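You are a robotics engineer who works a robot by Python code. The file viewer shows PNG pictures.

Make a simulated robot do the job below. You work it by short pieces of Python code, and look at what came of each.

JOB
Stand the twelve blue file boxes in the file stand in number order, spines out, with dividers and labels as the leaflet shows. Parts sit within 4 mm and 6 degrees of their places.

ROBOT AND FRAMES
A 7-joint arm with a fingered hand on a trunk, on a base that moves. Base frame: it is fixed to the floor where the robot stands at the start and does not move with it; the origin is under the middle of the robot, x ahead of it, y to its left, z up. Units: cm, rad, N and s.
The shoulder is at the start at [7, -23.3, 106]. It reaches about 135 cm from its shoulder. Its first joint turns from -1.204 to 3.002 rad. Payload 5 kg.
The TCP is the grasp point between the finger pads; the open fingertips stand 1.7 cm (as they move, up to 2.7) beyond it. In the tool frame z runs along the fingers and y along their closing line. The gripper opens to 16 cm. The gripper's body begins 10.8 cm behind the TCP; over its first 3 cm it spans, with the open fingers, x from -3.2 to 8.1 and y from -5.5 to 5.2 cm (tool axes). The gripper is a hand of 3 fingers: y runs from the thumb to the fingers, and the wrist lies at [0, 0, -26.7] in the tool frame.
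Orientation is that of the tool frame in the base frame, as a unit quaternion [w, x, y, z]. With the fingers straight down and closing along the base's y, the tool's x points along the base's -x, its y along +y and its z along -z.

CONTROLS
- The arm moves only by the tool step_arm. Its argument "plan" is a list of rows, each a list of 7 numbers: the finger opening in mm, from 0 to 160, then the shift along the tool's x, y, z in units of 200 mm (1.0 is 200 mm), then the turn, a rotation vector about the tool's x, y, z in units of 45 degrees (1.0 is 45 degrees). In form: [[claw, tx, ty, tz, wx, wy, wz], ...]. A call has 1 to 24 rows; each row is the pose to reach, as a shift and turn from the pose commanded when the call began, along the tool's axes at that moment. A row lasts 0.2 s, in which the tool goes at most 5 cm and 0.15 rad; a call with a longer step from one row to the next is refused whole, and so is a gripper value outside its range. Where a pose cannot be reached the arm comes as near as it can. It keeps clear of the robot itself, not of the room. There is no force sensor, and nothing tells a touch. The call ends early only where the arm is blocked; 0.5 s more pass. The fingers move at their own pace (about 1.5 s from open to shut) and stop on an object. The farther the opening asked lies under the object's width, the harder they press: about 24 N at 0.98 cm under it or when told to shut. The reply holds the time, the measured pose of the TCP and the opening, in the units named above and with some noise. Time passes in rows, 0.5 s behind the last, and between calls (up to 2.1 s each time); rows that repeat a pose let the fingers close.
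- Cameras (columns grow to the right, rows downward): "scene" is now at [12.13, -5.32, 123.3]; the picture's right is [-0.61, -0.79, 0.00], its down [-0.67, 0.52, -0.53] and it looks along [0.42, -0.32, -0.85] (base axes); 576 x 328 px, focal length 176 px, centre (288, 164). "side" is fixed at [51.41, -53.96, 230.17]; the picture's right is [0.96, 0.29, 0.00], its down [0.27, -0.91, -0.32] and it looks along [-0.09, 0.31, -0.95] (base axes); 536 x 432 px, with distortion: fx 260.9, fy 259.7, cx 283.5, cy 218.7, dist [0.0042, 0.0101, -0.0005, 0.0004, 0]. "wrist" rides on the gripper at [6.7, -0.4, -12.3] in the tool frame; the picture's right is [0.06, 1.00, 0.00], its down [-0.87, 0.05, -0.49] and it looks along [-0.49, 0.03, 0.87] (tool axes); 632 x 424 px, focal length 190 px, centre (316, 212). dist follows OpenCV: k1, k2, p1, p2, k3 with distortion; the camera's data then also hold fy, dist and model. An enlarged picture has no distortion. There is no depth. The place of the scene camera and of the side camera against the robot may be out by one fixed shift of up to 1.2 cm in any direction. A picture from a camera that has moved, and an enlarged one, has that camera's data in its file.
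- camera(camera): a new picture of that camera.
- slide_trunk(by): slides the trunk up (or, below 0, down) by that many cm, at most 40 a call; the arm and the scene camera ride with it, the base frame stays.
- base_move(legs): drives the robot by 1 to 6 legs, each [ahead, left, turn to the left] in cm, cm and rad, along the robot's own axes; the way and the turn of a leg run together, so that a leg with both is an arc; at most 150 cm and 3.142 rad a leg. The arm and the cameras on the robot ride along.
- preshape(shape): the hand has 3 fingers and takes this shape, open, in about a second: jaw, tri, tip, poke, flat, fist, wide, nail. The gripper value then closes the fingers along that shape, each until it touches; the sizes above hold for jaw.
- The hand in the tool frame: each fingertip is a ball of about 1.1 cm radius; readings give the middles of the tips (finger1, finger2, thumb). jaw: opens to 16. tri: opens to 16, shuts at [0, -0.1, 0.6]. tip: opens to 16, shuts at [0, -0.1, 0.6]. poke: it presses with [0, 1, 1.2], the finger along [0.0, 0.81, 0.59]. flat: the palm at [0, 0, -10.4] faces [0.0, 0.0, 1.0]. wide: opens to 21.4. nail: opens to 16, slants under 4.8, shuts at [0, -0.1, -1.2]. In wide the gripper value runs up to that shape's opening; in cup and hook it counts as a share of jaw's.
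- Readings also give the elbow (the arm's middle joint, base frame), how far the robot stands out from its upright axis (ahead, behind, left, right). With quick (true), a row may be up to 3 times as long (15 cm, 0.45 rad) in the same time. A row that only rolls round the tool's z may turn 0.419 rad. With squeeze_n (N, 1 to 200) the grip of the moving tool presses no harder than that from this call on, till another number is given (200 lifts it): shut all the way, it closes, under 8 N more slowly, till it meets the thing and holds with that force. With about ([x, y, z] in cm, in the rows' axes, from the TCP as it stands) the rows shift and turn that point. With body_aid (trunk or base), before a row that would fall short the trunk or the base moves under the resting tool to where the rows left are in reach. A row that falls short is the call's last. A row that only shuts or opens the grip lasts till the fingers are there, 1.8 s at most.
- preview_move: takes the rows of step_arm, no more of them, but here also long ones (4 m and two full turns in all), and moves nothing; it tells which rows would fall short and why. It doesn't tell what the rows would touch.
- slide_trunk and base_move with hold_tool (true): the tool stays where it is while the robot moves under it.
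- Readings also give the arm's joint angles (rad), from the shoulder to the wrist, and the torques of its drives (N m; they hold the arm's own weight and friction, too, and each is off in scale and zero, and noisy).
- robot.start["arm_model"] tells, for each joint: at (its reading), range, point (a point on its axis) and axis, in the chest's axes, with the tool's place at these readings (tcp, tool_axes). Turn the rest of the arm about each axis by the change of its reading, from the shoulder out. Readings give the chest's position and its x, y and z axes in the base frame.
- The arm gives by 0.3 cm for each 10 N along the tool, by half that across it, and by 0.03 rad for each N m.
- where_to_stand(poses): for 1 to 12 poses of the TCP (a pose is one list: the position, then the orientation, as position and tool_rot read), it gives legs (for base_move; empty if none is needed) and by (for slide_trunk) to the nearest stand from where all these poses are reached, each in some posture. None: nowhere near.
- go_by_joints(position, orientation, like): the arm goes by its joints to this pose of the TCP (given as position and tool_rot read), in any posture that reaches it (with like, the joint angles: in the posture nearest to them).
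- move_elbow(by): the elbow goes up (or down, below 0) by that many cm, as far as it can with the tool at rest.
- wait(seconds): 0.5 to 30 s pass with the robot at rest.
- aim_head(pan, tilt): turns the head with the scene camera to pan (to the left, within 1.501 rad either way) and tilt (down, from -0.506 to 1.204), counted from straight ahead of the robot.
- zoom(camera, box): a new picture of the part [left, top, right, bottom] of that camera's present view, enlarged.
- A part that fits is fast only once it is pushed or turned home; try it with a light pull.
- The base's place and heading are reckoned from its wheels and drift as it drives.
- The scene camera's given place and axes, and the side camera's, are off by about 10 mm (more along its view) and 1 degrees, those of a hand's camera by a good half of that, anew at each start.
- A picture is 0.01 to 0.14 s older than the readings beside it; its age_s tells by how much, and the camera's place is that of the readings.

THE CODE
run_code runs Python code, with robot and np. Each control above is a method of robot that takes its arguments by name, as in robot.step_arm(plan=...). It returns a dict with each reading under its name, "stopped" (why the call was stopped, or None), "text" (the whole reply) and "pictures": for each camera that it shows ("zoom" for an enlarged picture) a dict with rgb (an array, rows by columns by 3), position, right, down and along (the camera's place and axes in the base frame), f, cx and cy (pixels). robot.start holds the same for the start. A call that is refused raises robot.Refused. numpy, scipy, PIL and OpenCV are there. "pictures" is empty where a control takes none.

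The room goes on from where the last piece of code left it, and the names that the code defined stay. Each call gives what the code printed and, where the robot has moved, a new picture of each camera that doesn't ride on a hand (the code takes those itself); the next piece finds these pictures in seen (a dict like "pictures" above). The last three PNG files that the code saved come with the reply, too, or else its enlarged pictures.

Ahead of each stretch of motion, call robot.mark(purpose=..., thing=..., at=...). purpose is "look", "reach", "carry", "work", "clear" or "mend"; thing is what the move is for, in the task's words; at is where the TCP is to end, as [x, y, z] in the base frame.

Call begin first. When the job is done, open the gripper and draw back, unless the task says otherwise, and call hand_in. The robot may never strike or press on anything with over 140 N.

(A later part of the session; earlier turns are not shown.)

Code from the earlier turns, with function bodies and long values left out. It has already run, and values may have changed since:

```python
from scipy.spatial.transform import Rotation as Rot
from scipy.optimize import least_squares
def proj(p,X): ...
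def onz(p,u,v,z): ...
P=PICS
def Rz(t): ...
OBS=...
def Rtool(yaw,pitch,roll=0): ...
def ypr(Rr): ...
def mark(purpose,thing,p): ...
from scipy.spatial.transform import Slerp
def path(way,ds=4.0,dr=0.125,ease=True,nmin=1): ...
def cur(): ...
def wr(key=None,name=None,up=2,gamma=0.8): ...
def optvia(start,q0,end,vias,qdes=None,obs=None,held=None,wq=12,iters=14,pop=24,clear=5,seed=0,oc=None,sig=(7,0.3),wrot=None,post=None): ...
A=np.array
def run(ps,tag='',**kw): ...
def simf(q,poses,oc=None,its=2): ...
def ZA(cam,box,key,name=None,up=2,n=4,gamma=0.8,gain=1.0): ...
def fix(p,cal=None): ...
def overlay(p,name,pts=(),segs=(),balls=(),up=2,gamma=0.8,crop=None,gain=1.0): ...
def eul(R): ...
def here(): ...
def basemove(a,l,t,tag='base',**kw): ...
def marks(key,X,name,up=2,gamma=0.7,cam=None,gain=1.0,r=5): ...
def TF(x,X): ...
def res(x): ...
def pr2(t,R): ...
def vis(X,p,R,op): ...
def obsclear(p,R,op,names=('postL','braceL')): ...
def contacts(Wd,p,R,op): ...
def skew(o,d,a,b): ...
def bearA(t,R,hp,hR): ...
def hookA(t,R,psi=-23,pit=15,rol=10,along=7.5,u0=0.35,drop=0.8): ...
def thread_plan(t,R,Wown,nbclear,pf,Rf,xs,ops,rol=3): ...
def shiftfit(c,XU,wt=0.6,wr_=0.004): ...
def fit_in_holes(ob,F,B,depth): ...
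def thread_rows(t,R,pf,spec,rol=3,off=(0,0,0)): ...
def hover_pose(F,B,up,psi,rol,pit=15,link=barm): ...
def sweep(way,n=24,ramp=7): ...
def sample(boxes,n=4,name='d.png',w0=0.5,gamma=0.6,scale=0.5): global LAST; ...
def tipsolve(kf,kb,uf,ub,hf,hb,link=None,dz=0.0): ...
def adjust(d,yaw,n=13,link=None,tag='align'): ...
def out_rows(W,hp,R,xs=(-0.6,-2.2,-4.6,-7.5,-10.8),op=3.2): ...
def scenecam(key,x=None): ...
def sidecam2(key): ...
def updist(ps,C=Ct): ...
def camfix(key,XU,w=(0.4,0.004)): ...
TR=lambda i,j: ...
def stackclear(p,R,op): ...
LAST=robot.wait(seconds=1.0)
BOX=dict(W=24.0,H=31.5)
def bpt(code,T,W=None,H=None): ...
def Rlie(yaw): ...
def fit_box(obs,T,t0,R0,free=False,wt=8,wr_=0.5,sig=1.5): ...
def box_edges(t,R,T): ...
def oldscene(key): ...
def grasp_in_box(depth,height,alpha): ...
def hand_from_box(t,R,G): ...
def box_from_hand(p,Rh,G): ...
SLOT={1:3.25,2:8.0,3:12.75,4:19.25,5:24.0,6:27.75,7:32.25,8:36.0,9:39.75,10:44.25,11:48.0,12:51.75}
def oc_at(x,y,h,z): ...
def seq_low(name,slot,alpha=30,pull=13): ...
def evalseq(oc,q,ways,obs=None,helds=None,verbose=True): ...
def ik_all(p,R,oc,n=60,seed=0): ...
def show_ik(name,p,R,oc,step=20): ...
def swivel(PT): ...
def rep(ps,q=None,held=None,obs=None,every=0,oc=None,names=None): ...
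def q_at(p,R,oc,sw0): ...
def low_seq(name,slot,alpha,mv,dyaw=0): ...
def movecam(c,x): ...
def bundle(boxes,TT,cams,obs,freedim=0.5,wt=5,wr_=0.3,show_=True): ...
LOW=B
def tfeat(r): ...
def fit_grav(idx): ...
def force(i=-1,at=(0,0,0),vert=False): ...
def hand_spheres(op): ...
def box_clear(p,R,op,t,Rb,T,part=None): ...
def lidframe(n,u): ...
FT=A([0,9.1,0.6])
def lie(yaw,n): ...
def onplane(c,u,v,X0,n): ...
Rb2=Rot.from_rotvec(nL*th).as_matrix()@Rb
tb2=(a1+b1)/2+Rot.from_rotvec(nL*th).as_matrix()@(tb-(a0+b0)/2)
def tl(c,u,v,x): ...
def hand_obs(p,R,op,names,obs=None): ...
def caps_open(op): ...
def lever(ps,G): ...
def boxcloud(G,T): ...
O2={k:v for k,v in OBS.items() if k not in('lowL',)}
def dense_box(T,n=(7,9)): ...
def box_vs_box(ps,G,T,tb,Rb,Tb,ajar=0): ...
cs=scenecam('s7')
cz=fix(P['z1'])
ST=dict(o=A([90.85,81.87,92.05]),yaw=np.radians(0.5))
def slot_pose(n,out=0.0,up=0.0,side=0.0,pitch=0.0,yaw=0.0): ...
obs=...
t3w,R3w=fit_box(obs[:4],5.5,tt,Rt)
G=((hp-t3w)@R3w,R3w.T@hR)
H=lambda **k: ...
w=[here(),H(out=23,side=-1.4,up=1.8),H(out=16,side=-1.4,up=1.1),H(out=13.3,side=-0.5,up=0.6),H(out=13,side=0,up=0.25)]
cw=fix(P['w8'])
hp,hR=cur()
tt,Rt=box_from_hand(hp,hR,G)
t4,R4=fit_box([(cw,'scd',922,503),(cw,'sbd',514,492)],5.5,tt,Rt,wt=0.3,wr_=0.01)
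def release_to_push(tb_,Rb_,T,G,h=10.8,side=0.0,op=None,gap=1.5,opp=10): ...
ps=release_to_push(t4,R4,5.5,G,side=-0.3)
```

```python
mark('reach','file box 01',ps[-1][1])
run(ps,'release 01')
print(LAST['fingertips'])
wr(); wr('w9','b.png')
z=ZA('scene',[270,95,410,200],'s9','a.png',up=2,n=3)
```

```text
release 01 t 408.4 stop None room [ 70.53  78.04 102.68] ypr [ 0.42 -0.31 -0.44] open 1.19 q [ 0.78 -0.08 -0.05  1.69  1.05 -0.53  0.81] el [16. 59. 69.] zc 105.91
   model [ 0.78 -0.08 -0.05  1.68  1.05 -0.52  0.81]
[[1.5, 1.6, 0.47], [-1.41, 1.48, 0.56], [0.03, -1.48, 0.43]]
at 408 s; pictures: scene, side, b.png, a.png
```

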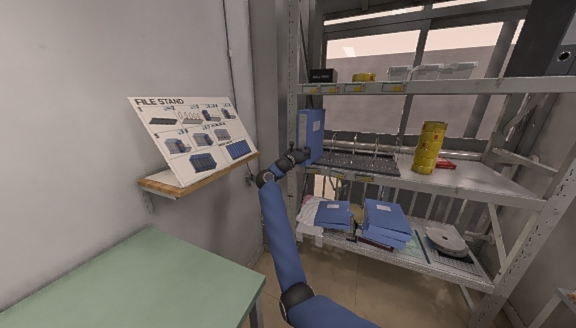

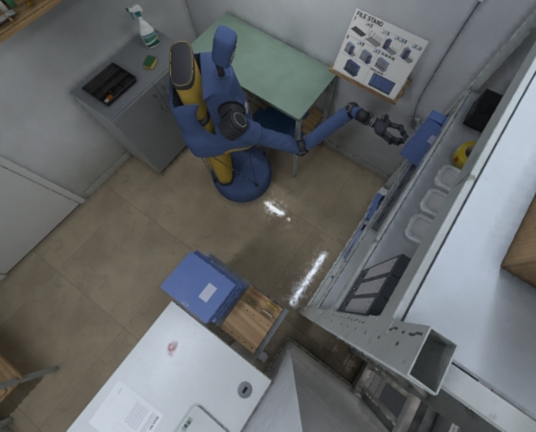

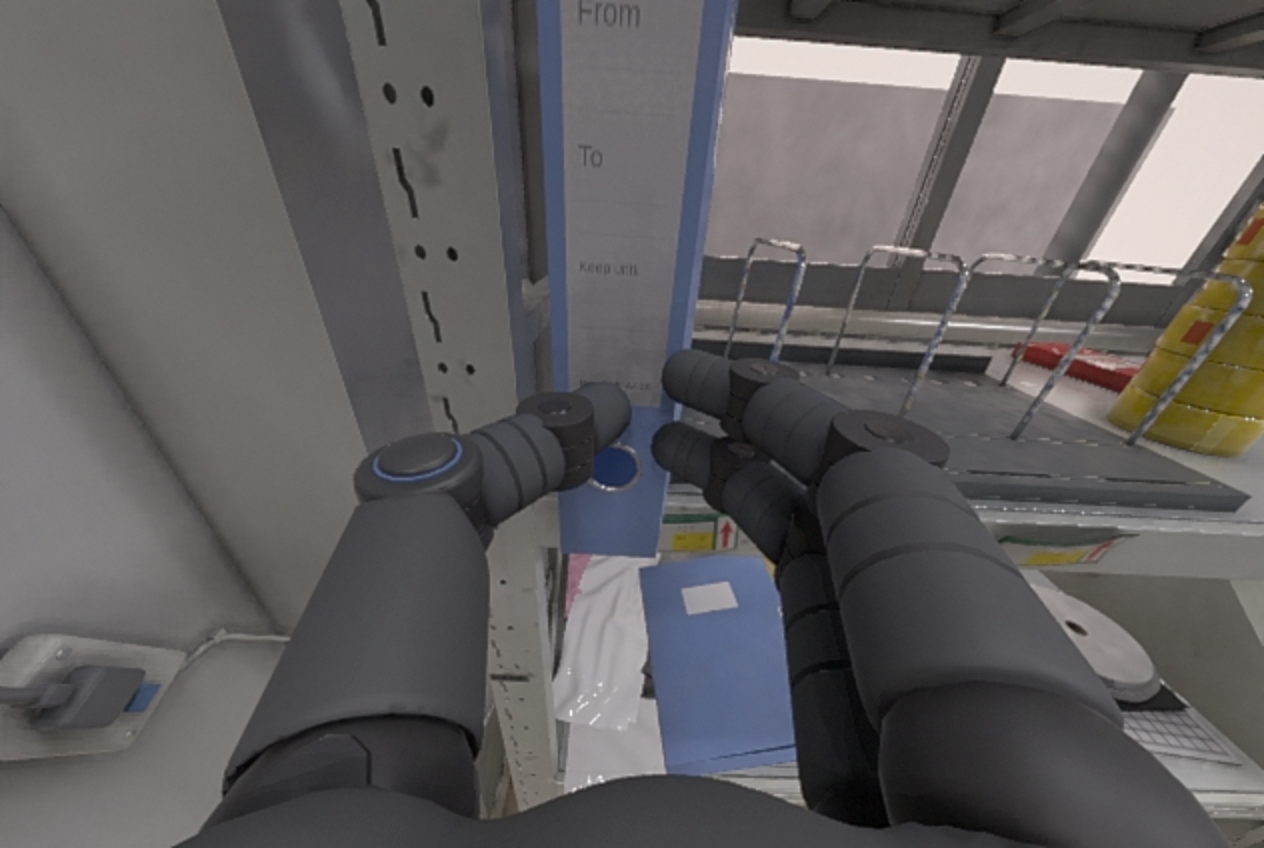

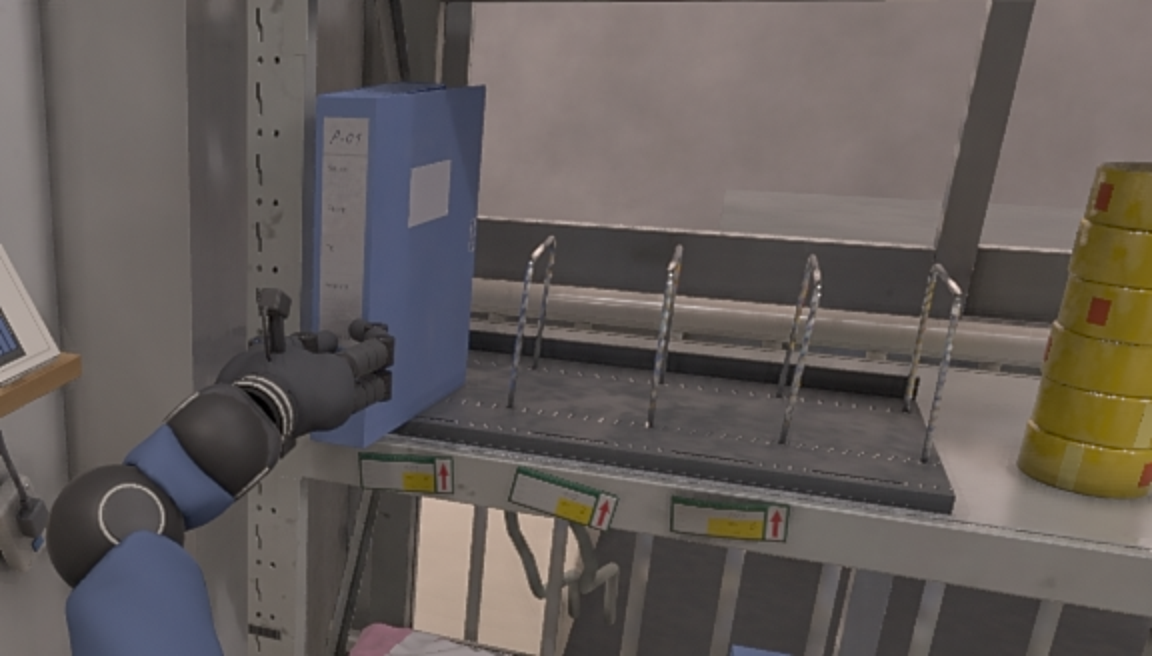

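```python
cw=fix(P['w9']); cs=scenecam('s9')
def fit_stand(obs,T,t0,yaw0=0.0,edges=(),z=None,lid=False):
    """upright box on the tray: e1, e2, yaw (and lid angle); obs are corners, edges are (cam, code2, u, v) on upright edges"""
    z=ST['o'][2] if z is None else z
    def res(x):
        t=A([x[0],x[1],z]); R=Rz(np.radians(x[2])); out=[]
        def pt(code):
            if code[0]=='l':
                a=np.radians(x[3]); return t+R@A([24*np.cos(a),-T/2-24*np.sin(a),{'d':0,'t':BOX['H']}[code[-1]]])
            return t+R@bpt(code,T)
        for c,code,u,v in obs: out+=list(proj(c,pt(code))[0]*2-A([u,v]))
        for c,code,u,v in edges:
            a=pt(code+'d'); b=a+A([0,0,14]); pa,pb=proj(c,a)[0]*2,proj(c,b)[0]*2; d=(pb-pa)/np.linalg.norm(pb-pa); out.append(d[0]*(v-pa[1])-d[1]*(u-pa[0]))
        return np.r_[out,(x[2]-yaw0)*0.3,x[3]*0.01]
    o=least_squares(res,[t0[0],t0[1],yaw0,0]); print('stand fit',o.x.round(2),'res',o.fun.round(1)); return A([o.x[0],o.x[1],z]),Rz(np.radians(o.x[2]))
t5,R5=fit_stand([(cw,'sbd',561,553),(cw,'scd',657,557)],5.5,t4,0.4,edges=[(cw,'sb',538,5),(cw,'sc',728,5)])
_=fit_stand([(cs,'sbt',316,95),(cs,'sct',371,98),(cs,'scd',363,448),(cs,'obt',407,82),(cs,'oct',445,85),(cs,'lt',485,85),(cs,'ld',466,381)],5.5,t4,0.4)
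c8=scenecam('s8')
_=fit_stand([(c8,'sbt',325,95),(c8,'sct',380,98),(c8,'scd',369,448),(c8,'sbd',316,439),(c8,'oct',452,85)],5.5,t4,0.4)
```

```text
stand fit [73.66 79.03  1.2   0.  ] res [-1.2 -0.3 -1.4 -0.4  0.  -1.4  0.2  0. ]
stand fit [73.66 78.82 -0.99  8.75] res [-2.   2.3  2.8  1.1 -1.5 -1.8 -6.2  0.6  6.6 -1.2  0.8 -0.3 -0.9  0.1 -0.4  0.1]
stand fit [73.55 77.92  0.74  0.  ] res [-3.2  1.8  2.8  0.5  0.6 -0.8 -0.6 -0.   0.4 -2.2  0.1  0. ]
at 408 s; pictures: none, as the robot has not moved
```

```python
Rp=Rtool(0.5,0,0)
w=[here(),(4,A([72.1,78.7,102.8]),Rp),(4,A([79,78.45,102.8]),Rp),(4,A([85.2,78.33,102.8]),Rp)]
ps=path(w,ds=1.5); rep(ps,obs=O2); print(hand_obs(ps[-1][1],Rp,0.4,['postL','braceL']))
mark('work','file box 01',ps[-1][1])
run(ps,'push 01')
print(LAST['fingertips'],force(-1))
wr(); wr('w10','b.png')
z=ZA('scene',[280,100,380,175],'s10','a.png',up=2,n=3)
```

```text
rows 12 q [ 0.91  0.02  0.05  1.36  0.83 -0.5   1.06] sw -9 marg 0.32 j2 err 0.00 body 5.6 green 3.6 arm 3.6 gleg hand 1.8 postL [11, 3]
{'postL': 0.5, 'braceL': 3.2}
push 01 t 411.3 stop None room [ 84.88  78.4  102.85] ypr [ 0.34 -0.07  0.09] open 0.51 q [ 0.91  0.02  0.04  1.37  0.84 -0.5   1.05] el [23. 58. 74.] zc 105.89
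   model [ 0.91  0.02  0.05  1.36  0.83 -0.5   1.06]
[[1.43, 1.25, 0.66], [-1.53, 1.23, 0.61], [-0.05, -1.43, 0.44]] (array([-7.3, -0.5,  1.4]), array([2.7, 0.8, 0.7]), array([-0.8,  1.8,  2.8, -2.6,  0.1, -0.4,  0. ]))
at 411 s; pictures: scene, side, b.png, a.png
```

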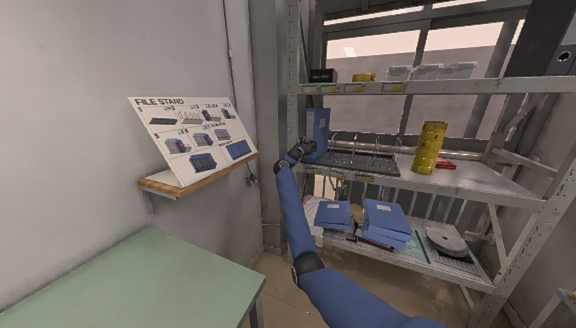

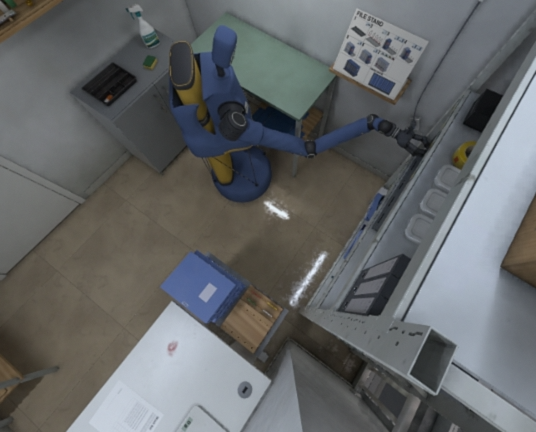

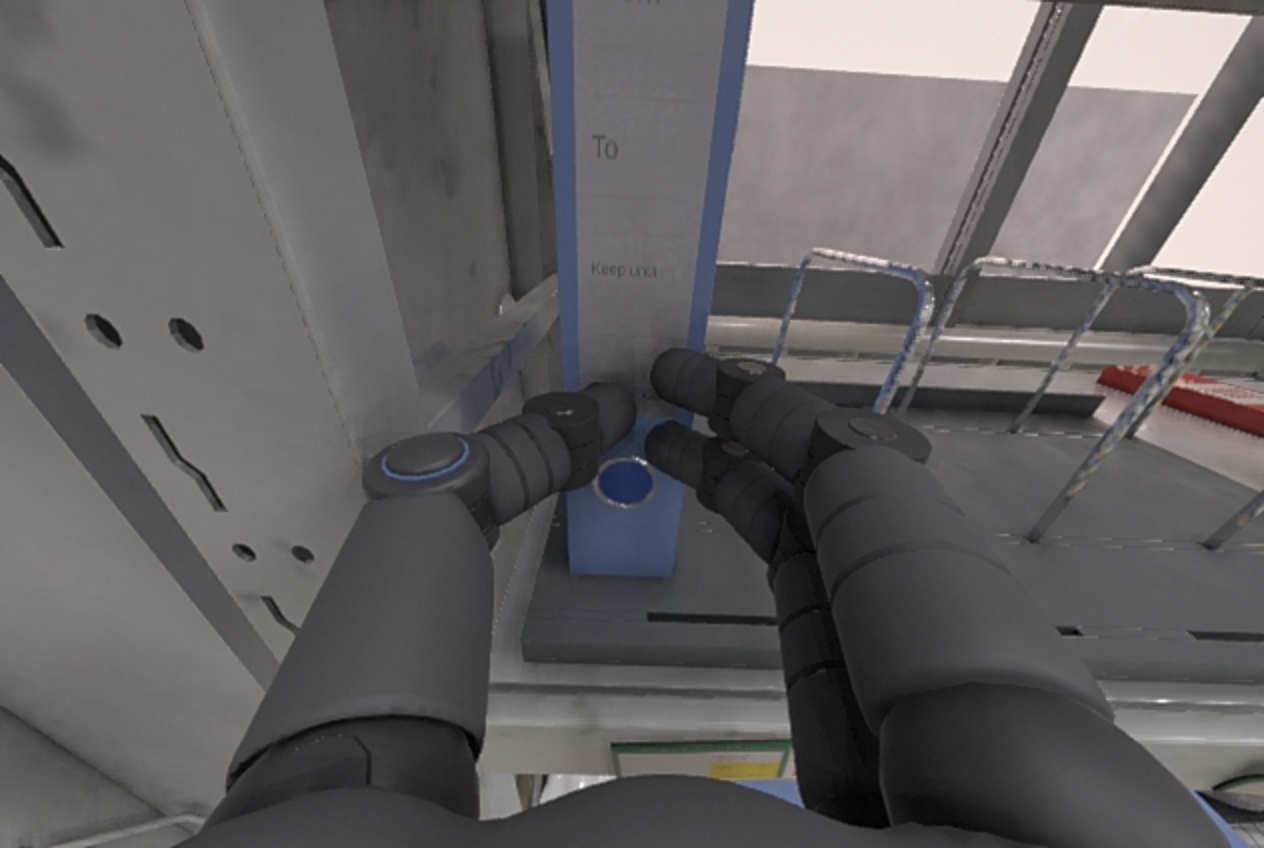

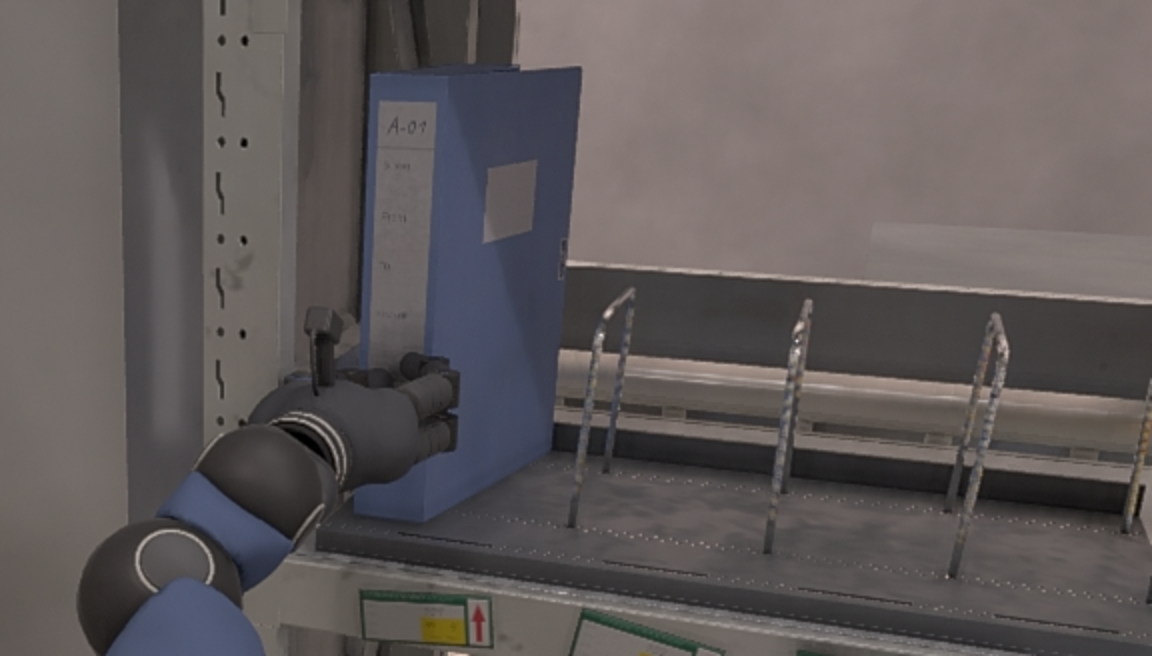

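```python
cw=fix(P['w10'])
z=ZA('wrist',[240,260,420,350],'z1','b.png',up=2,n=3,gamma=0.7)
for nm,(u,v) in dict(sbd=(569,573),scd=(672,576),corner=(524,637),slotL=(648,617),H3=(1033,541)).items():
    X=onz(cw,u/2,v/2,92.05); print(nm,X.round(2),((X-ST['o'])@Rz(ST['yaw'])).round(2))
z=ZA('scene',[292,185,362,240],'s11','a.png',up=2,n=3)
```

```text
sbd [86.86 81.78 92.05] [-3.99 -0.05  0.  ]
scd [86.98 76.14 92.05] [-3.92 -5.7   0.  ]
corner [83.22 83.28 92.05] [-7.62  1.48  0.  ]
slotL [84.49 77.52 92.05] [-6.4  -4.29  0.  ]
H3 [91.06 52.15 92.05] [ -0.05 -29.72   0.  ]
at 411 s; pictures: b.png, a.png
```

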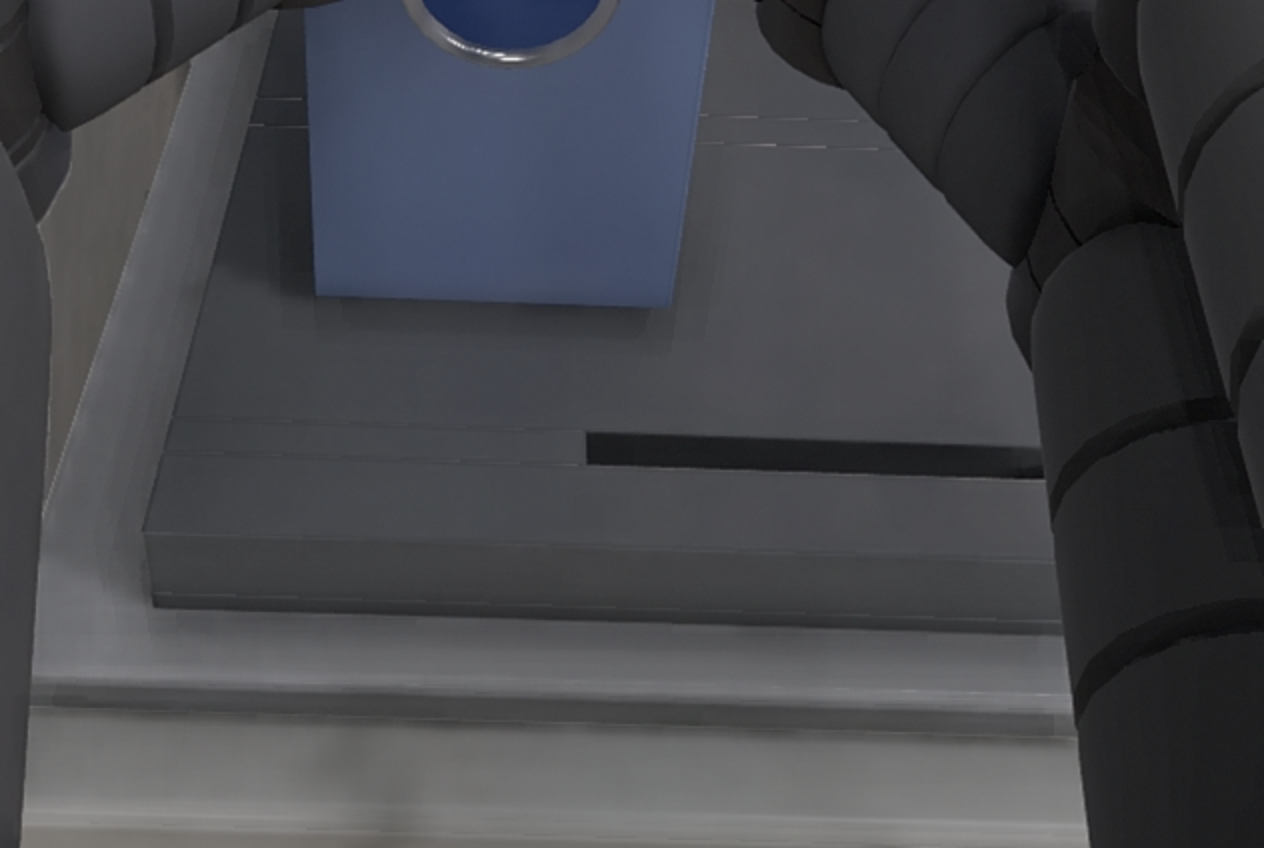

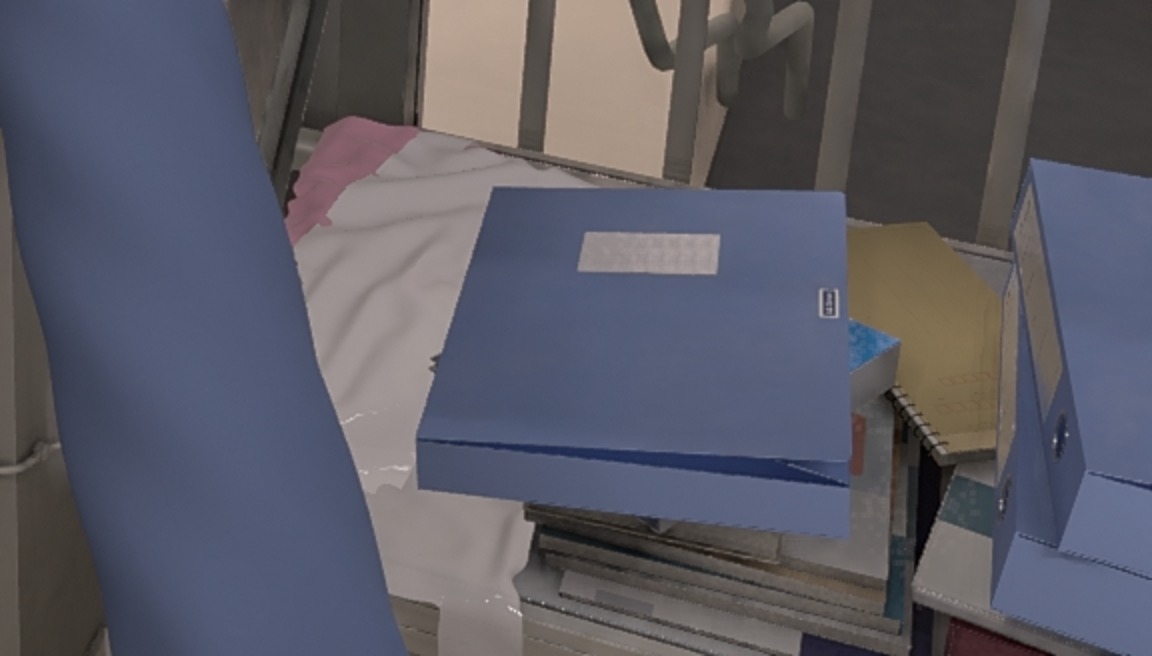

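```python
cs=scenecam('s11')
obs=[(cs,'sct',492,187),(cs,'scd',417,438),(cs,'sbd',417,489),(cs,'obd',849,536),(cs,'ocd',849,485),(scenecam('s5'),'oct',843,211),(fix(P['w6']),'sbd',389,125),(fix(P['w6']),'scd',470,126),(fix(P['w6']),'sct',543,88),(fix(P['w5']),'sbd',476,190)]
tB,RB=fit_box(obs,3.5,tb2,Rb2); LOW['LB']=(tB,RB)
def drag_pose(tB,RB,T,x=12,z=12.5,pitch=54,dyaw=0):
    n=-RB[:,1]; L=lidframe(n,RB[:,2]); Rd=L@Rtool(dyaw,pitch,-90); X=tB+RB@A([x,-T/2,z]); return X+n*1.05-Rd@A(FT),Rd,n,X
pd,Rd,n_,X=drag_pose(tB,RB,3.5); print(pd,ypr(Rd),X, box_clear(pd,Rd,16,tB,RB,3.5,part=slice(30,45)), hand_obs(pd-n_,Rd,16,['low','mid']))
OBS['b1']=([86.3,71,92],[110.5,81.7,124]); O2={k:v for k,v in OBS.items() if k not in('lowL',)}
g0,p0,R0=here()
st=[here(),(10,p0+A([-7,-0.5,0]),R0)]
end=[(160,pd+n_*6+A([-4,0,0]),Rd),(160,pd+n_*2.6,Rd)]
V,c=optvia(st,LAST['joint angles'],end,[(60,A([71,68,88]),Rtool(0,10,-30)),(150,A([73,62,66]),Rtool(-3,35,-80))],obs=O2,clear=3.5,iters=10)
print(c,[(v[1].round(0),ypr(v[2]).round(0)) for v in V])
ps,qk=sweep(st+V+end,n=24,ramp=4); q1=rep(ps,obs=O2,every=3,names=['mid','postL','low'])
print([box_clear(p[1],p[2],p[0]/10,tB,RB,3.5) for p in ps[-8:]])
mv=-RB[:,2]*6.8
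ps2=path([ps[-1],(160,pd-n_*0.8,Rd)],ds=1.3)+path([(160,pd-n_*0.8,Rd),(160,pd-n_*0.8+mv,Rd)],ds=1.6); rep(ps2,q=q1,obs=O2)
```

```text
t [78.77 70.68 48.43] len yaw 6.2 len slope -4.4 width slope 5.7 dims [ 0. -0. -0.] res 5.0
[84.76 59.11 47.2 ] [  -2.49   58.01 -100.73] [92.65 60.35 50.38] 3.24 {'low': 1.6, 'mid': 12.5}
22.92971695913433 [(array([72., 67., 84.]), array([  5.,   6., -21.])), (array([77., 64., 67.]), array([ 10.,  43., -61.]))]
sweep: max step 4.2 0.148
rows 24 q [ 0.61  0.34  0.06  1.14  0.26 -1.31  0.15] sw 13 marg 0.39 j2 err 0.01 body 5.8 green 7.4 arm 6.7 ledge hand -0.7 b1 [0, 0]
    {'mid': 5.6, 'postL': 1.9, 'low': 5.5}
    [ 85.  78. 103.] [0. 0. 0.] [ 0.91  0.02  0.05  1.36  0.83 -0.5   1.06] [23. 58. 74.] -8
    [ 77.  77. 102.] [ 1.  1. -2.] [ 0.82 -0.01 -0.01  1.57  0.95 -0.56  0.89] [19. 57. 70.] -7
    [73. 71. 93.] [  4.   3. -13.] [ 0.61  0.04 -0.01  1.76  0.91 -0.66  0.78] [16. 49. 62.] -3
    [72. 66. 82.] [  7.   8. -24.] [ 0.44  0.12  0.01  1.83  0.81 -0.75  0.75] [13. 40. 57.] 2
    [74. 65. 74.] [ 11.  25. -41.] [ 0.44  0.21  0.03  1.77  0.72 -1.07  0.57] [16. 36. 58.] 7
    [77. 64. 67.] [ 10.  42. -60.] [ 0.5   0.3   0.02  1.61  0.59 -1.33  0.42] [21. 34. 61.] 11
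    [79. 61. 58.] [  5.  53. -83.] [ 0.52  0.33  0.05  1.45  0.39 -1.41  0.25] [22. 34. 62.] 12
    [84. 59. 51.] [  -2.   58. -101.] [ 0.59  0.35  0.05  1.19  0.27 -1.34  0.16] [25. 35. 64.] 13
[9.49, 7.76, 6.67, 6.03, 4.93, 3.39, 2.66, 2.55]
rows 10 q [ 0.46  0.33  0.05  1.32  0.3  -1.36  0.17] sw 15 marg 0.65 j6 err 0.00 body 10.9 green 25.6 arm 10.0 mid hand 2.1 low [3, 1]
at 411 s; pictures: none, as the robot has not moved
```

```python
mark('reach','file box 02',pd)
run(ps,'to 02',quick=qk)
wr(); wr('w11','b.png')
z=ZA('scene',[280,100,380,175],'s10','a.png',up=2,n=3)
cw=fix(P['w11']); overlay(cw,'b.png',segs=box_edges(tB,RB,3.5))
```

```text
to 02 t 417.0 stop None room [85.13 59.29 49.85] ypr [  -3.29   58.21 -101.09] open 16.02 q [ 0.61  0.34  0.06  1.15  0.29 -1.32  0.13] el [26. 36. 65.] zc 105.88
   model [ 0.61  0.34  0.06  1.14  0.26 -1.31  0.15]
at 417 s; pictures: scene, side, a.png, b.png
```

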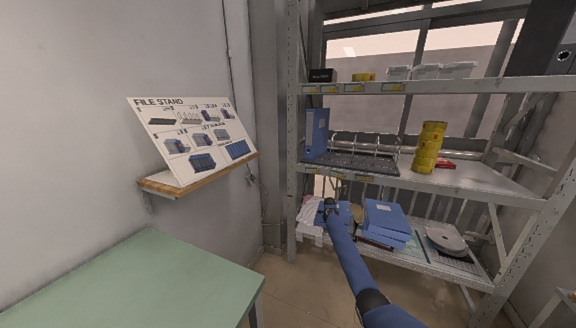

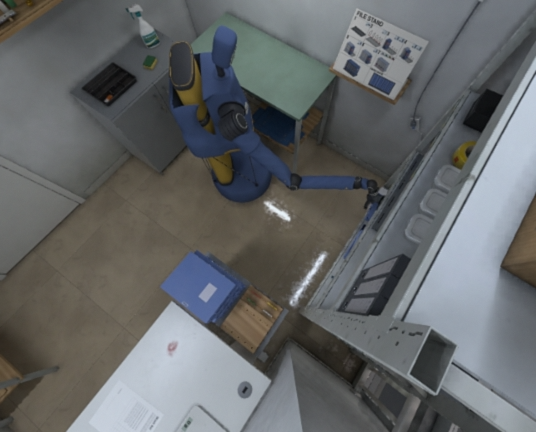

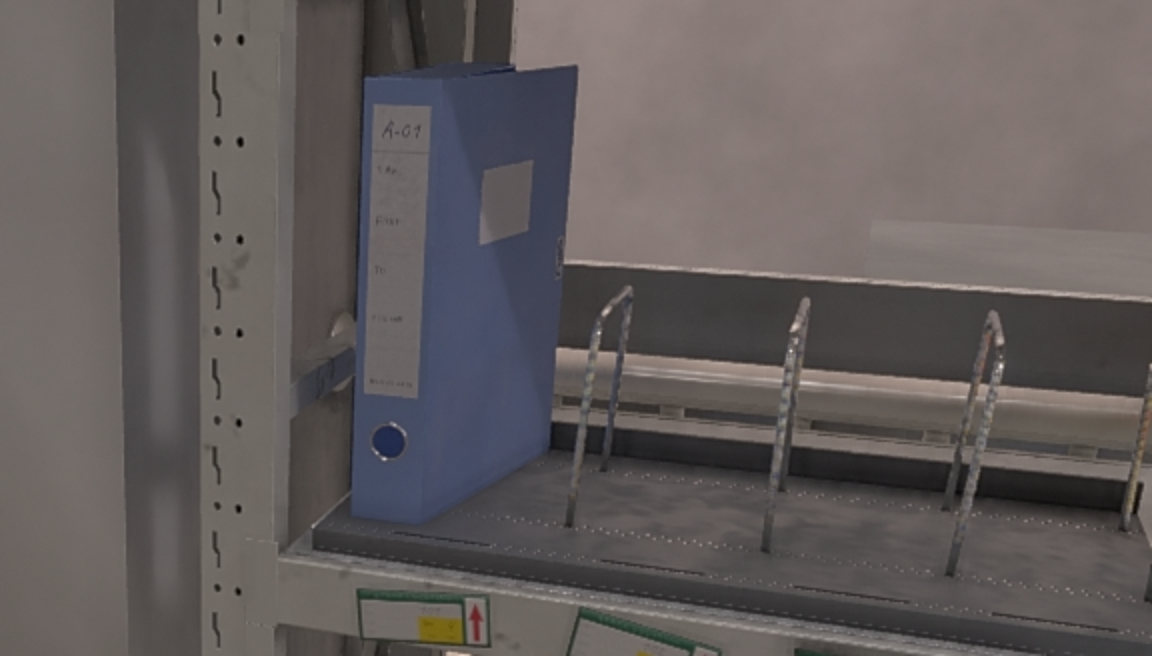

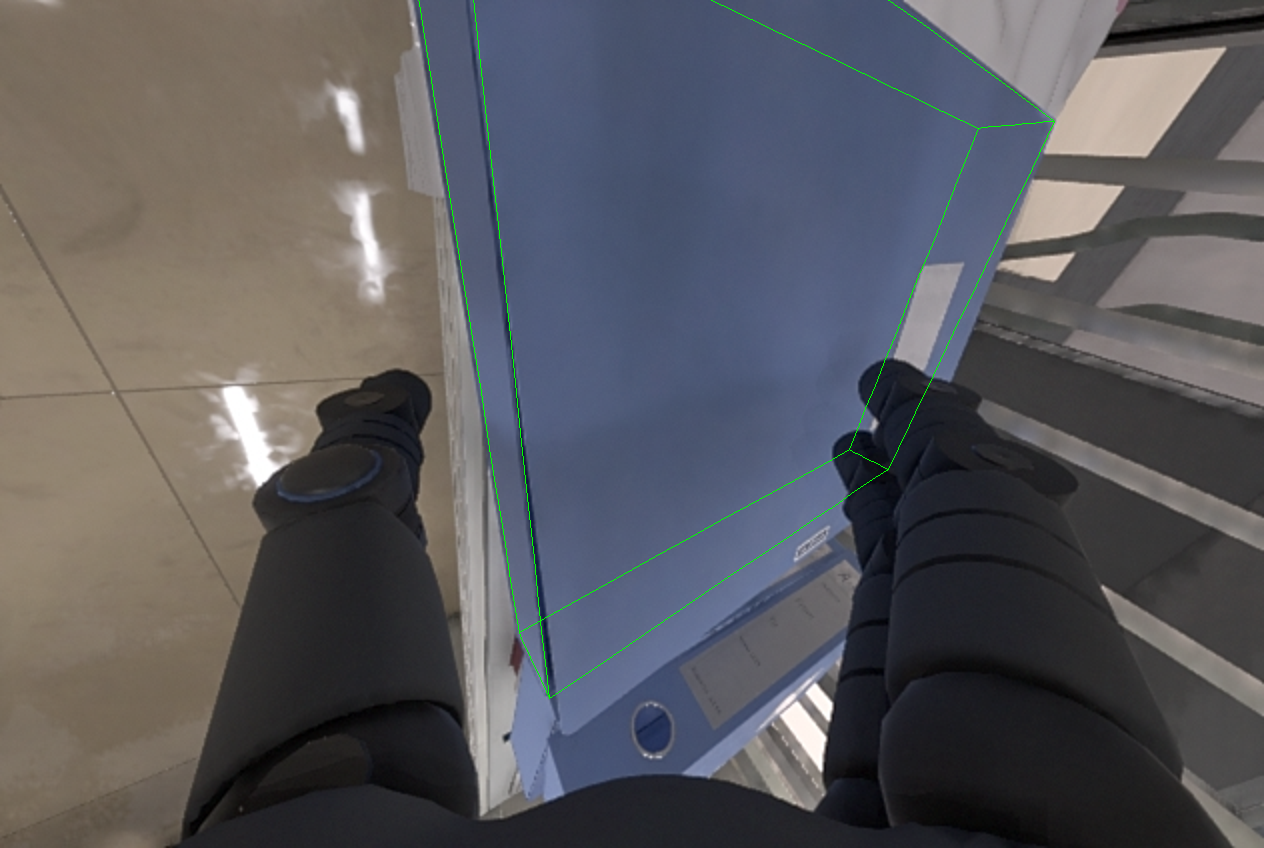

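```python
ps=path([here(),(160,pd-n_*0.9,Rd)],ds=1.3)+[(160,pd-n_*0.9-RB[:,2]*s,Rd) for s in (0.6,1.6,2.7,3.4)]
mark('work','file box 02',pd-n_*0.9+mv)
run(ps,'drag 02'); print(force(-1,FT))
wr(); wr('w12','b.png')
z=ZA('scene',[292,185,362,240],'s12','a.png',up=2,n=3)
```

```text
drag 02 t 419.1 stop None room [81.5  58.58 47.23] ypr [  -2.35   56.67 -100.26] open 16.02 q [ 0.52  0.33  0.05  1.24  0.32 -1.3   0.14] el [23. 34. 62.] zc 105.87
   model [ 0.53  0.32  0.07  1.22  0.3  -1.31  0.14]
(array([2. , 1.8, 9.3]), array([2.3, 0.9, 1.4]), array([-11.6,  -4.7,  -1. ,  -6.7,   0. ,  -2.3,   0.2]))
at 419 s; pictures: scene, side, b.png, a.png
```

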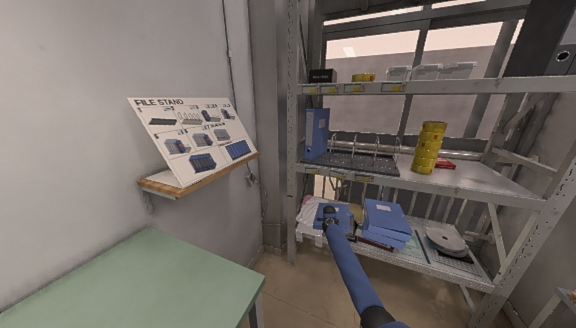

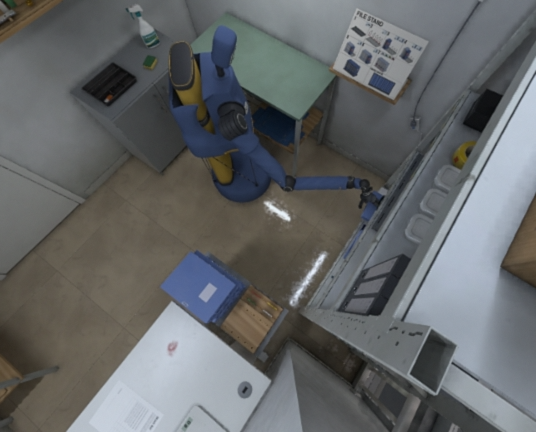

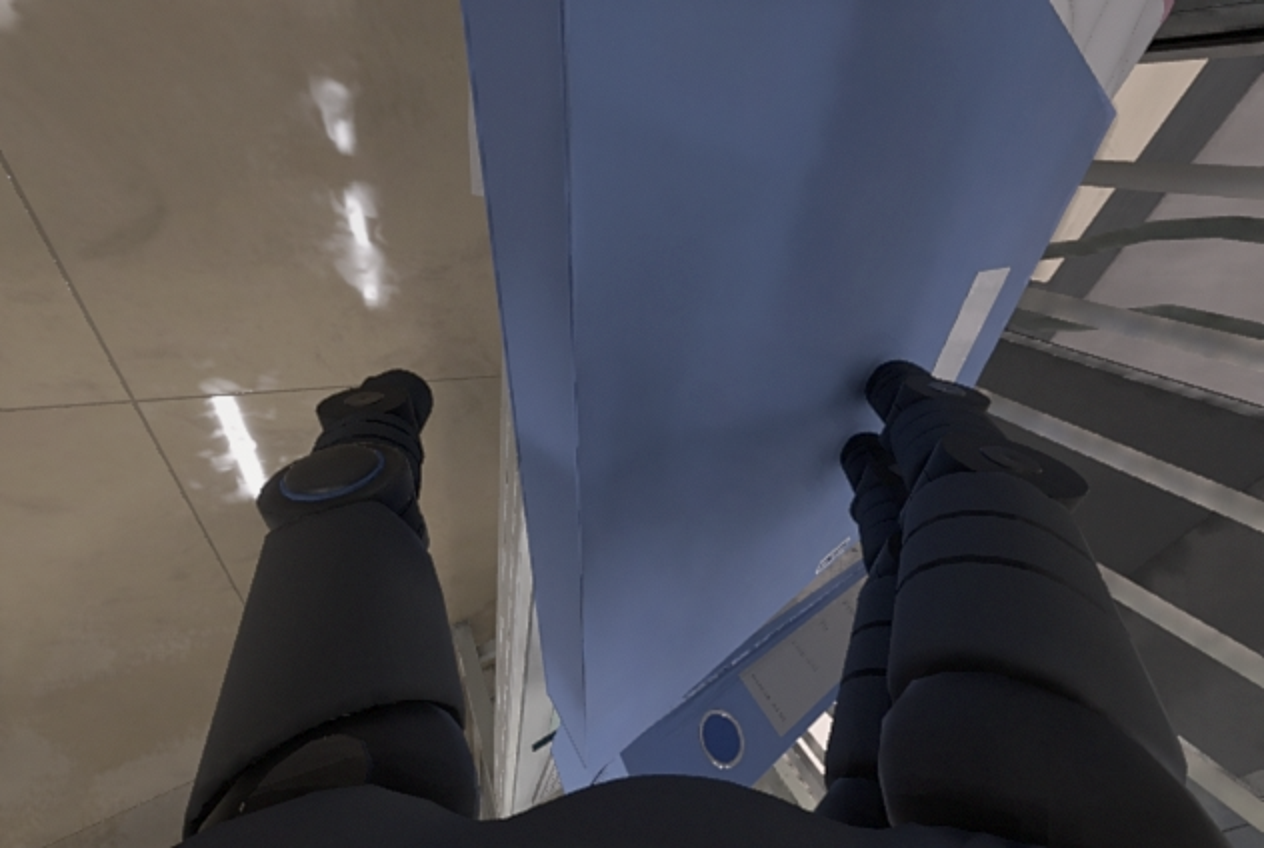

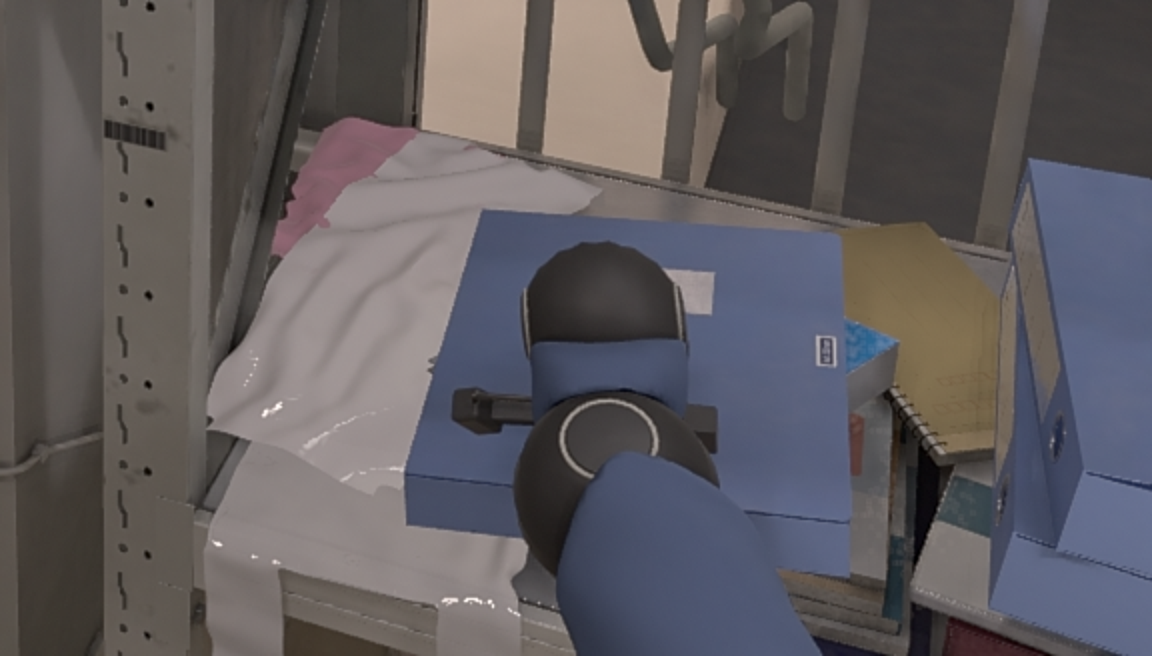

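```python
mv=-RB[:,2]*6.5
tP=tB+mv+A([0.3,0,0]); G1=grasp_in_box(6.8,6.0,60)
pg,Rg=hand_from_box(tP,RB,G1); print(pg,ypr(Rg))
def swing_way(p0,R0,pg,Rg,n):
    Rm=Slerp([0,1],Rot.from_matrix([R0,Rg])); 
    mid=(130,pg-Rg[:,2]*5.0+n*2.2,Rm(0.5).as_matrix())
    return [(160,p0,R0),(160,p0+n*2.6+A([-0.5,0,0]),R0),(155,(p0+n*3.6+mid[1])/2+n*0.5,Rm(0.2).as_matrix()),mid]
pe=pd-n_*0.9+mv
ps=path([here(),(160,pe,Rd)],ds=1.4)
ps+=path(swing_way(pe,Rd,pg,Rg,n_),ds=2.5,dr=0.12)
q1=rep(ps,obs=O2,every=3); print([box_clear(p[1],p[2],p[0]/10,tP,RB,3.5) for p in ps[3:]])
ps2=path([ps[-1],(85,pg-Rg[:,2]*2.5+n_*0.6,Slerp([0,1],Rot.from_matrix([ps[-1][2],Rg]))(0.65).as_matrix()),(60,pg,Rg)],ds=2,dr=0.12); rep(ps2,q=q1,obs=O2); print([box_clear(p[1],p[2],p[0]/10,tP,RB,3.5) for p in ps2],[hand_obs(p[1],p[2],p[0]/10,['low'])['low'] for p in ps2])
```

```text
[79.36 63.91 49.14] [-23.65   1.02 -97.13]
rows 11 q [ 0.67  0.56 -0.92  1.26  1.03 -1.32  0.44] sw 54 marg 0.44 j5 err 0.03 body 10.8 green 26.8 arm 14.6 mid hand 2.5 low [0, 1]
    [81. 59. 47.] [  -2.   58. -101.] [ 0.52  0.32  0.06  1.23  0.31 -1.31  0.14] [22. 34. 62.] 13
    [78. 58. 47.] [  -2.   58. -101.] [ 0.47  0.33  0.05  1.31  0.33 -1.35  0.14] [21. 32. 60.] 14
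    [77. 61. 51.] [  -7.   50. -102.] [ 0.48  0.42 -0.2   1.38  0.5  -1.36  0.25] [23. 29. 61.] 25
    [75. 66. 51.] [ -13.   32. -102.] [ 0.63  0.56 -0.83  1.29  0.95 -1.32  0.43] [30. 28. 68.] 51
[-0.97, 0.26, 2.65, 3.17, 2.89, 2.61, 2.38, 2.27]
rows 6 q [ 0.81  0.33 -1.29  0.57  1.32 -1.07  0.69] sw 53 marg 0.12 j5 err 0.03 body 11.2 green 20.7 arm 20.7 green hand 3.7 low [5, 1]
[2.16, 2.05, 1.99, 1.82, 1.49, 1.25] [7.5, 6.0, 4.5, 3.4, 2.9, 2.7]
at 419 s; pictures: none, as the robot has not moved
```

```python
q2=simf(q1,ps2)[0][-1]
def carry_way(p0,R0,slot,G,side=0.0,lift=5):
    p1,R1=hand_from_box(*slot_pose(slot,out=31,up=2.5,side=side),G); y0=ypr(R0)
    e=p1[1]
    return [(0,p0,R0),(0,p0+A([-1.2,0,2.5]),R0),(0,p0+A([-8,-1,lift+1]),Rtool(y0[0]*0.7,-3,-93)),(0,A([59.5,0.8*p0[1]+0.2*e-5,60]),Rtool(-2,-17,-64)),(0,A([49,0.45*p0[1]+0.55*e-1,72]),Rtool(9,-51,-32)),(0,p1,R1)]
w=carry_way(pg,Rg,2,G1,side=-2); ps3=path(w,ds=3.5,dr=0.13); q3=rep(ps3,q=q2,held=boxcloud(G1,3.5),obs=O2,every=3,names=['mid','low','lowR','b1'])
ps4=path([w[-1],(0,)+hand_from_box(*slot_pose(2,out=13),G1)],ds=2); rep(ps4,q=q3,obs=O2)
```

```text
rows 26 q [ 2.01  0.47 -2.57  1.64  0.59 -2.01  3.  ] sw 133 marg 0.00 j3 err 0.86 body 11.7 green 16.4 arm 4.7 ledge hand 2.8 mid [11, 40]
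    {'mid': 2.8, 'low': 5.3, 'lowR': 6.7, 'b1': 6.7}
    [79. 64. 51.] [-24.   1. -97.] [ 0.81  0.35 -1.3   0.63  1.39 -1.1   0.61] [28. 42. 69.] 56
    [70. 63. 56.] [-15.  -4. -91.] [ 1.34  0.51 -2.57  1.27  1.13 -1.94  1.52] [40. 42. 91.] 131
    [63. 61. 58.] [ -6. -12. -73.] [ 1.45  0.6  -2.55  1.6   0.17 -1.99  2.73] [43. 37. 97.] 136
    [57. 61. 62.] [  1. -23. -58.] [ 1.52  0.6  -2.57  1.71  0.08 -2.01  3.  ] [ 43.  37. 100.] 135
    [51. 64. 67.] [  7. -37. -45.] [ 1.61  0.54 -2.57  1.78  0.17 -2.01  3.  ] [ 43.  41. 104.] 133
    [49. 67. 73.] [  9. -51. -31.] [ 1.72  0.49 -2.57  1.81  0.26 -2.01  3.  ] [ 42.  44. 110.] 133
    [51. 70. 83.] [  7. -55. -19.] [ 1.87  0.49 -2.57  1.85  0.35 -2.01  3.  ] [ 41.  43. 118.] 133
    [56. 71. 92.] [  4. -58.  -9.] [ 1.97  0.49 -2.57  1.8   0.45 -2.01  3.  ] [ 40.  42. 123.] 133
    [62. 72. 99.] [  1. -60.  -1.] [ 2.01  0.48 -2.57  1.67  0.57 -2.01  3.  ] [ 39.  42. 125.] 133
rows 11 q [ 1.5   0.25 -2.57  0.54  0.97 -2.01  3.  ] sw 124 marg 0.00 j3 err 0.79 body 13.7 green 20.1 arm 3.1 ledge hand 1.2 mid [10, 4]
at 419 s; pictures: none, as the robot has not moved
```

```python
qe=simf(LAST['joint angles'],path([here(),(160,pe,Rd)],ds=1.4))[0][-1]
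for al in (60,66):
  G1=grasp_in_box(6.8,6.0,al); pg,Rg=hand_from_box(tP,RB,G1); yg=ypr(Rg)[0]
  for nm,Rmid,Rm2 in [('a',Rtool(-2,30,-99),Rtool(yg/2,8,-97)),('b',Rtool(5,30,-95),Rtool(yg/2,5,-95)),('c',Rtool(0,30,-110),Rtool(yg/2,5,-105)),('d',Rtool(0,30,-85),Rtool(yg/2,5,-88))]:
    w=[(160,pe,Rd),(160,pe+n_*2.6,Rd),(130,pg+A([-5,-1.5,2.5]),Rmid),(90,pg+A([-3,0.3,0.8]),Rm2),(60,pg,Rg)]
    pp=path(w,ds=2.5,dr=0.12); print(al,nm,end=' '); q2=rep(pp,q=qe,obs=O2)
    ps3=path(carry_way(pg,Rg,2,G1,side=-2),ds=3.5,dr=0.13); print('     ',end=' '); q3=rep(ps3,q=q2,obs=O2)
```

```text
60 a rows 12 q [ 0.72  0.22 -0.77  0.55  1.33 -0.61  0.46] sw 24 marg 0.13 j5 err 0.02 body 9.2 green 17.9 arm 15.4 mid hand 3.7 low [11, 1]
      rows 26 q [ 0.56  0.4  -0.5   1.51  1.11  0.4   1.57] sw 30 marg 0.02 j5 err 0.08 body 9.5 green 8.2 arm 8.2 gleg hand 5.4 low [0, 1]
60 b rows 13 q [ 0.69  0.16 -0.51  0.58  1.3  -0.37  0.35] sw 10 marg 0.16 j5 err 0.02 body 8.2 green 15.9 arm 15.4 mid hand 3.7 low [12, 1]
      rows 26 q [ 0.55  0.38 -0.46  1.52  1.08  0.42  1.55] sw 28 marg 0.06 j5 err 0.02 body 8.3 green 8.0 arm 8.0 gleg hand 5.4 low [0, 1]
60 c rows 14 q [ 0.73  0.23 -0.8   0.55  1.34 -0.63  0.47] sw 25 marg 0.13 j5 err 0.02 body 9.3 green 17.9 arm 15.4 mid hand 3.7 low [13, 1]
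      rows 26 q [ 0.56  0.4  -0.49  1.51  1.1   0.4   1.57] sw 30 marg 0.01 j5 err 0.11 body 9.6 green 8.1 arm 8.1 gleg hand 5.4 low [0, 1]
60 d rows 14 q [ 0.7   0.17 -0.56  0.57  1.31 -0.42  0.38] sw 13 marg 0.15 j5 err 0.02 body 8.4 green 16.4 arm 15.4 mid hand 3.7 low [13, 1]
      rows 26 q [ 0.56  0.39 -0.49  1.51  1.1   0.4   1.57] sw 29 marg 0.03 j5 err 0.02 body 8.6 green 8.1 arm 8.1 gleg hand 5.4 low [0, 1]
66 a rows 12 q [ 0.64  0.3  -0.76  0.76  1.28 -0.59  0.42] sw 33 marg 0.19 j5 err 0.02 body 10.1 green 21.5 arm 15.4 mid hand 3.7 low [11, 1]
      rows 26 q [ 0.6   0.41 -0.52  1.43  1.16  0.51  1.65] sw 31 marg 0.01 j5 err 0.01 body 10.4 green 8.3 arm 8.3 gleg hand 5.4 low [0, 1]
66 b rows 13 q [ 0.6   0.23 -0.51  0.78  1.23 -0.39  0.3 ] sw 20 marg 0.24 j5 err 0.02 body 8.7 green 18.9 arm 15.4 mid hand 3.7 low [12, 1]
      rows 26 q [ 0.57  0.37 -0.45  1.44  1.08  0.55  1.61] sw 27 marg 0.13 j5 err 0.01 body 8.9 green 8.0 arm 8.0 gleg hand 5.4 low [0, 1]
66 c rows 13 q [ 0.65  0.31 -0.79  0.75  1.29 -0.62  0.44] sw 34 marg 0.18 j5 err 0.02 body 10.2 green 21.8 arm 15.4 mid hand 3.7 low [12, 1]
      rows 26 q [ 0.6   0.41 -0.52  1.43  1.16  0.51  1.65] sw 31 marg 0.01 j5 err 0.01 body 10.5 green 8.3 arm 8.3 gleg hand 5.4 low [0, 1]
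66 d rows 13 q [ 0.61  0.25 -0.57  0.77  1.25 -0.44  0.33] sw 23 marg 0.22 j5 err 0.02 body 9.1 green 19.7 arm 15.4 mid hand 3.7 low [12, 1]
      rows 26 q [ 0.58  0.38 -0.47  1.44  1.11  0.53  1.62] sw 29 marg 0.08 j5 err 0.01 body 9.3 green 8.1 arm 8.1 gleg hand 5.4 low [0, 1]
at 419 s; pictures: none, as the robot has not moved
```

```python
mv=-RB[:,2]*7.0; pe=pd-n_*0.9+mv; tP=tB+mv+A([0.3,0,0])
G1=grasp_in_box(6.8,6.8,63); pg,Rg=hand_from_box(tP,RB,G1); yg=ypr(Rg)[0]; print(pg,ypr(Rg))
ps=path([here(),(160,pe,Rd)],ds=1.4)
w=[(160,pe,Rd),(160,pe+n_*2.6+A([-0.3,0,0]),Rd),(135,pg+A([-5.5,-1.5,2.8]),Rtool(5,30,-95)),(100,pg+A([-4.5,0.5,1.0]),Rtool(-6,8,-95))]
ps+=path(w,ds=2.5,dr=0.12)
q1=rep(ps,obs=O2); print([box_clear(p[1],p[2],p[0]/10,tP,RB,3.5) for p in ps[3:]])
ps2=path([ps[-1],(60,pg,Rg)],ds=2,dr=0.1); rep(ps2,q=q1,obs=O2); print([box_clear(p[1],p[2],p[0]/10,tP,RB,3.5) for p in ps2],[hand_obs(p[1],p[2],p[0]/10,['low'])['low'] for p in ps2])
mark('work','file box 02',pe); run(ps[:4],'drag 02'); print(force(-1,FT))
mark('reach','file box 02',pg); run(ps[4:],'swing 02')
wr(); wr('w13','b.png')
z=ZA('scene',[292,190,362,245],'s13','a.png',up=2,n=3)
cw=fix(P['w13']); overlay(cw,'b.png',segs=box_edges(tP,RB,3.5))
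```

```text
[79.65 63.94 49.12] [-20.67   1.39 -97.07]
rows 15 q [ 0.42  0.36 -0.52  1.21  1.09 -0.55  0.25] sw 31 marg 0.37 j5 err 0.02 body 10.5 green 21.3 arm 14.7 mid hand 2.6 low [0, 1]
[-0.97, 0.15, 2.18, 3.52, 3.4, 3.23, 2.9, 2.37, 2.12, 2.22, 2.43, 2.57]
rows 5 q [ 0.65  0.19 -0.5   0.68  1.26 -0.38  0.33] sw 15 marg 0.20 j5 err 0.01 body 8.5 green 17.4 arm 17.4 gleg hand 3.7 low [4, 1]
[2.4, 2.06, 1.72, 1.44, 1.25] [4.3, 3.4, 2.9, 2.7, 2.5]
drag 02 t 420.4 stop None room [77.91 58.28 47.57] ypr [  -2.33   56.4  -100.33] open 15.92 q [ 0.45  0.34  0.03  1.35  0.35 -1.35  0.15] el [20. 32. 60.] zc 105.87
   model [ 0.46  0.33  0.05  1.32  0.33 -1.36  0.14]
(array([ 4.3,  2.1, 10.4]), array([2.2, 0.9, 1.4]), array([-12.2,  -5.4,  -1.9,  -7.6,  -0.2,  -3.1,   0.2]))
swing 02 t 423.2 stop None room [75.16 64.3  50.14] ypr [ -6.25   7.89 -95.05] open 10.16 q [ 0.42  0.36 -0.51  1.22  1.1  -0.55  0.23] el [19. 31. 58.] zc 105.88
   model [ 0.42  0.36 -0.51  1.21  1.09 -0.55  0.25]
at 423 s; pictures: scene, side, a.png, b.png
```

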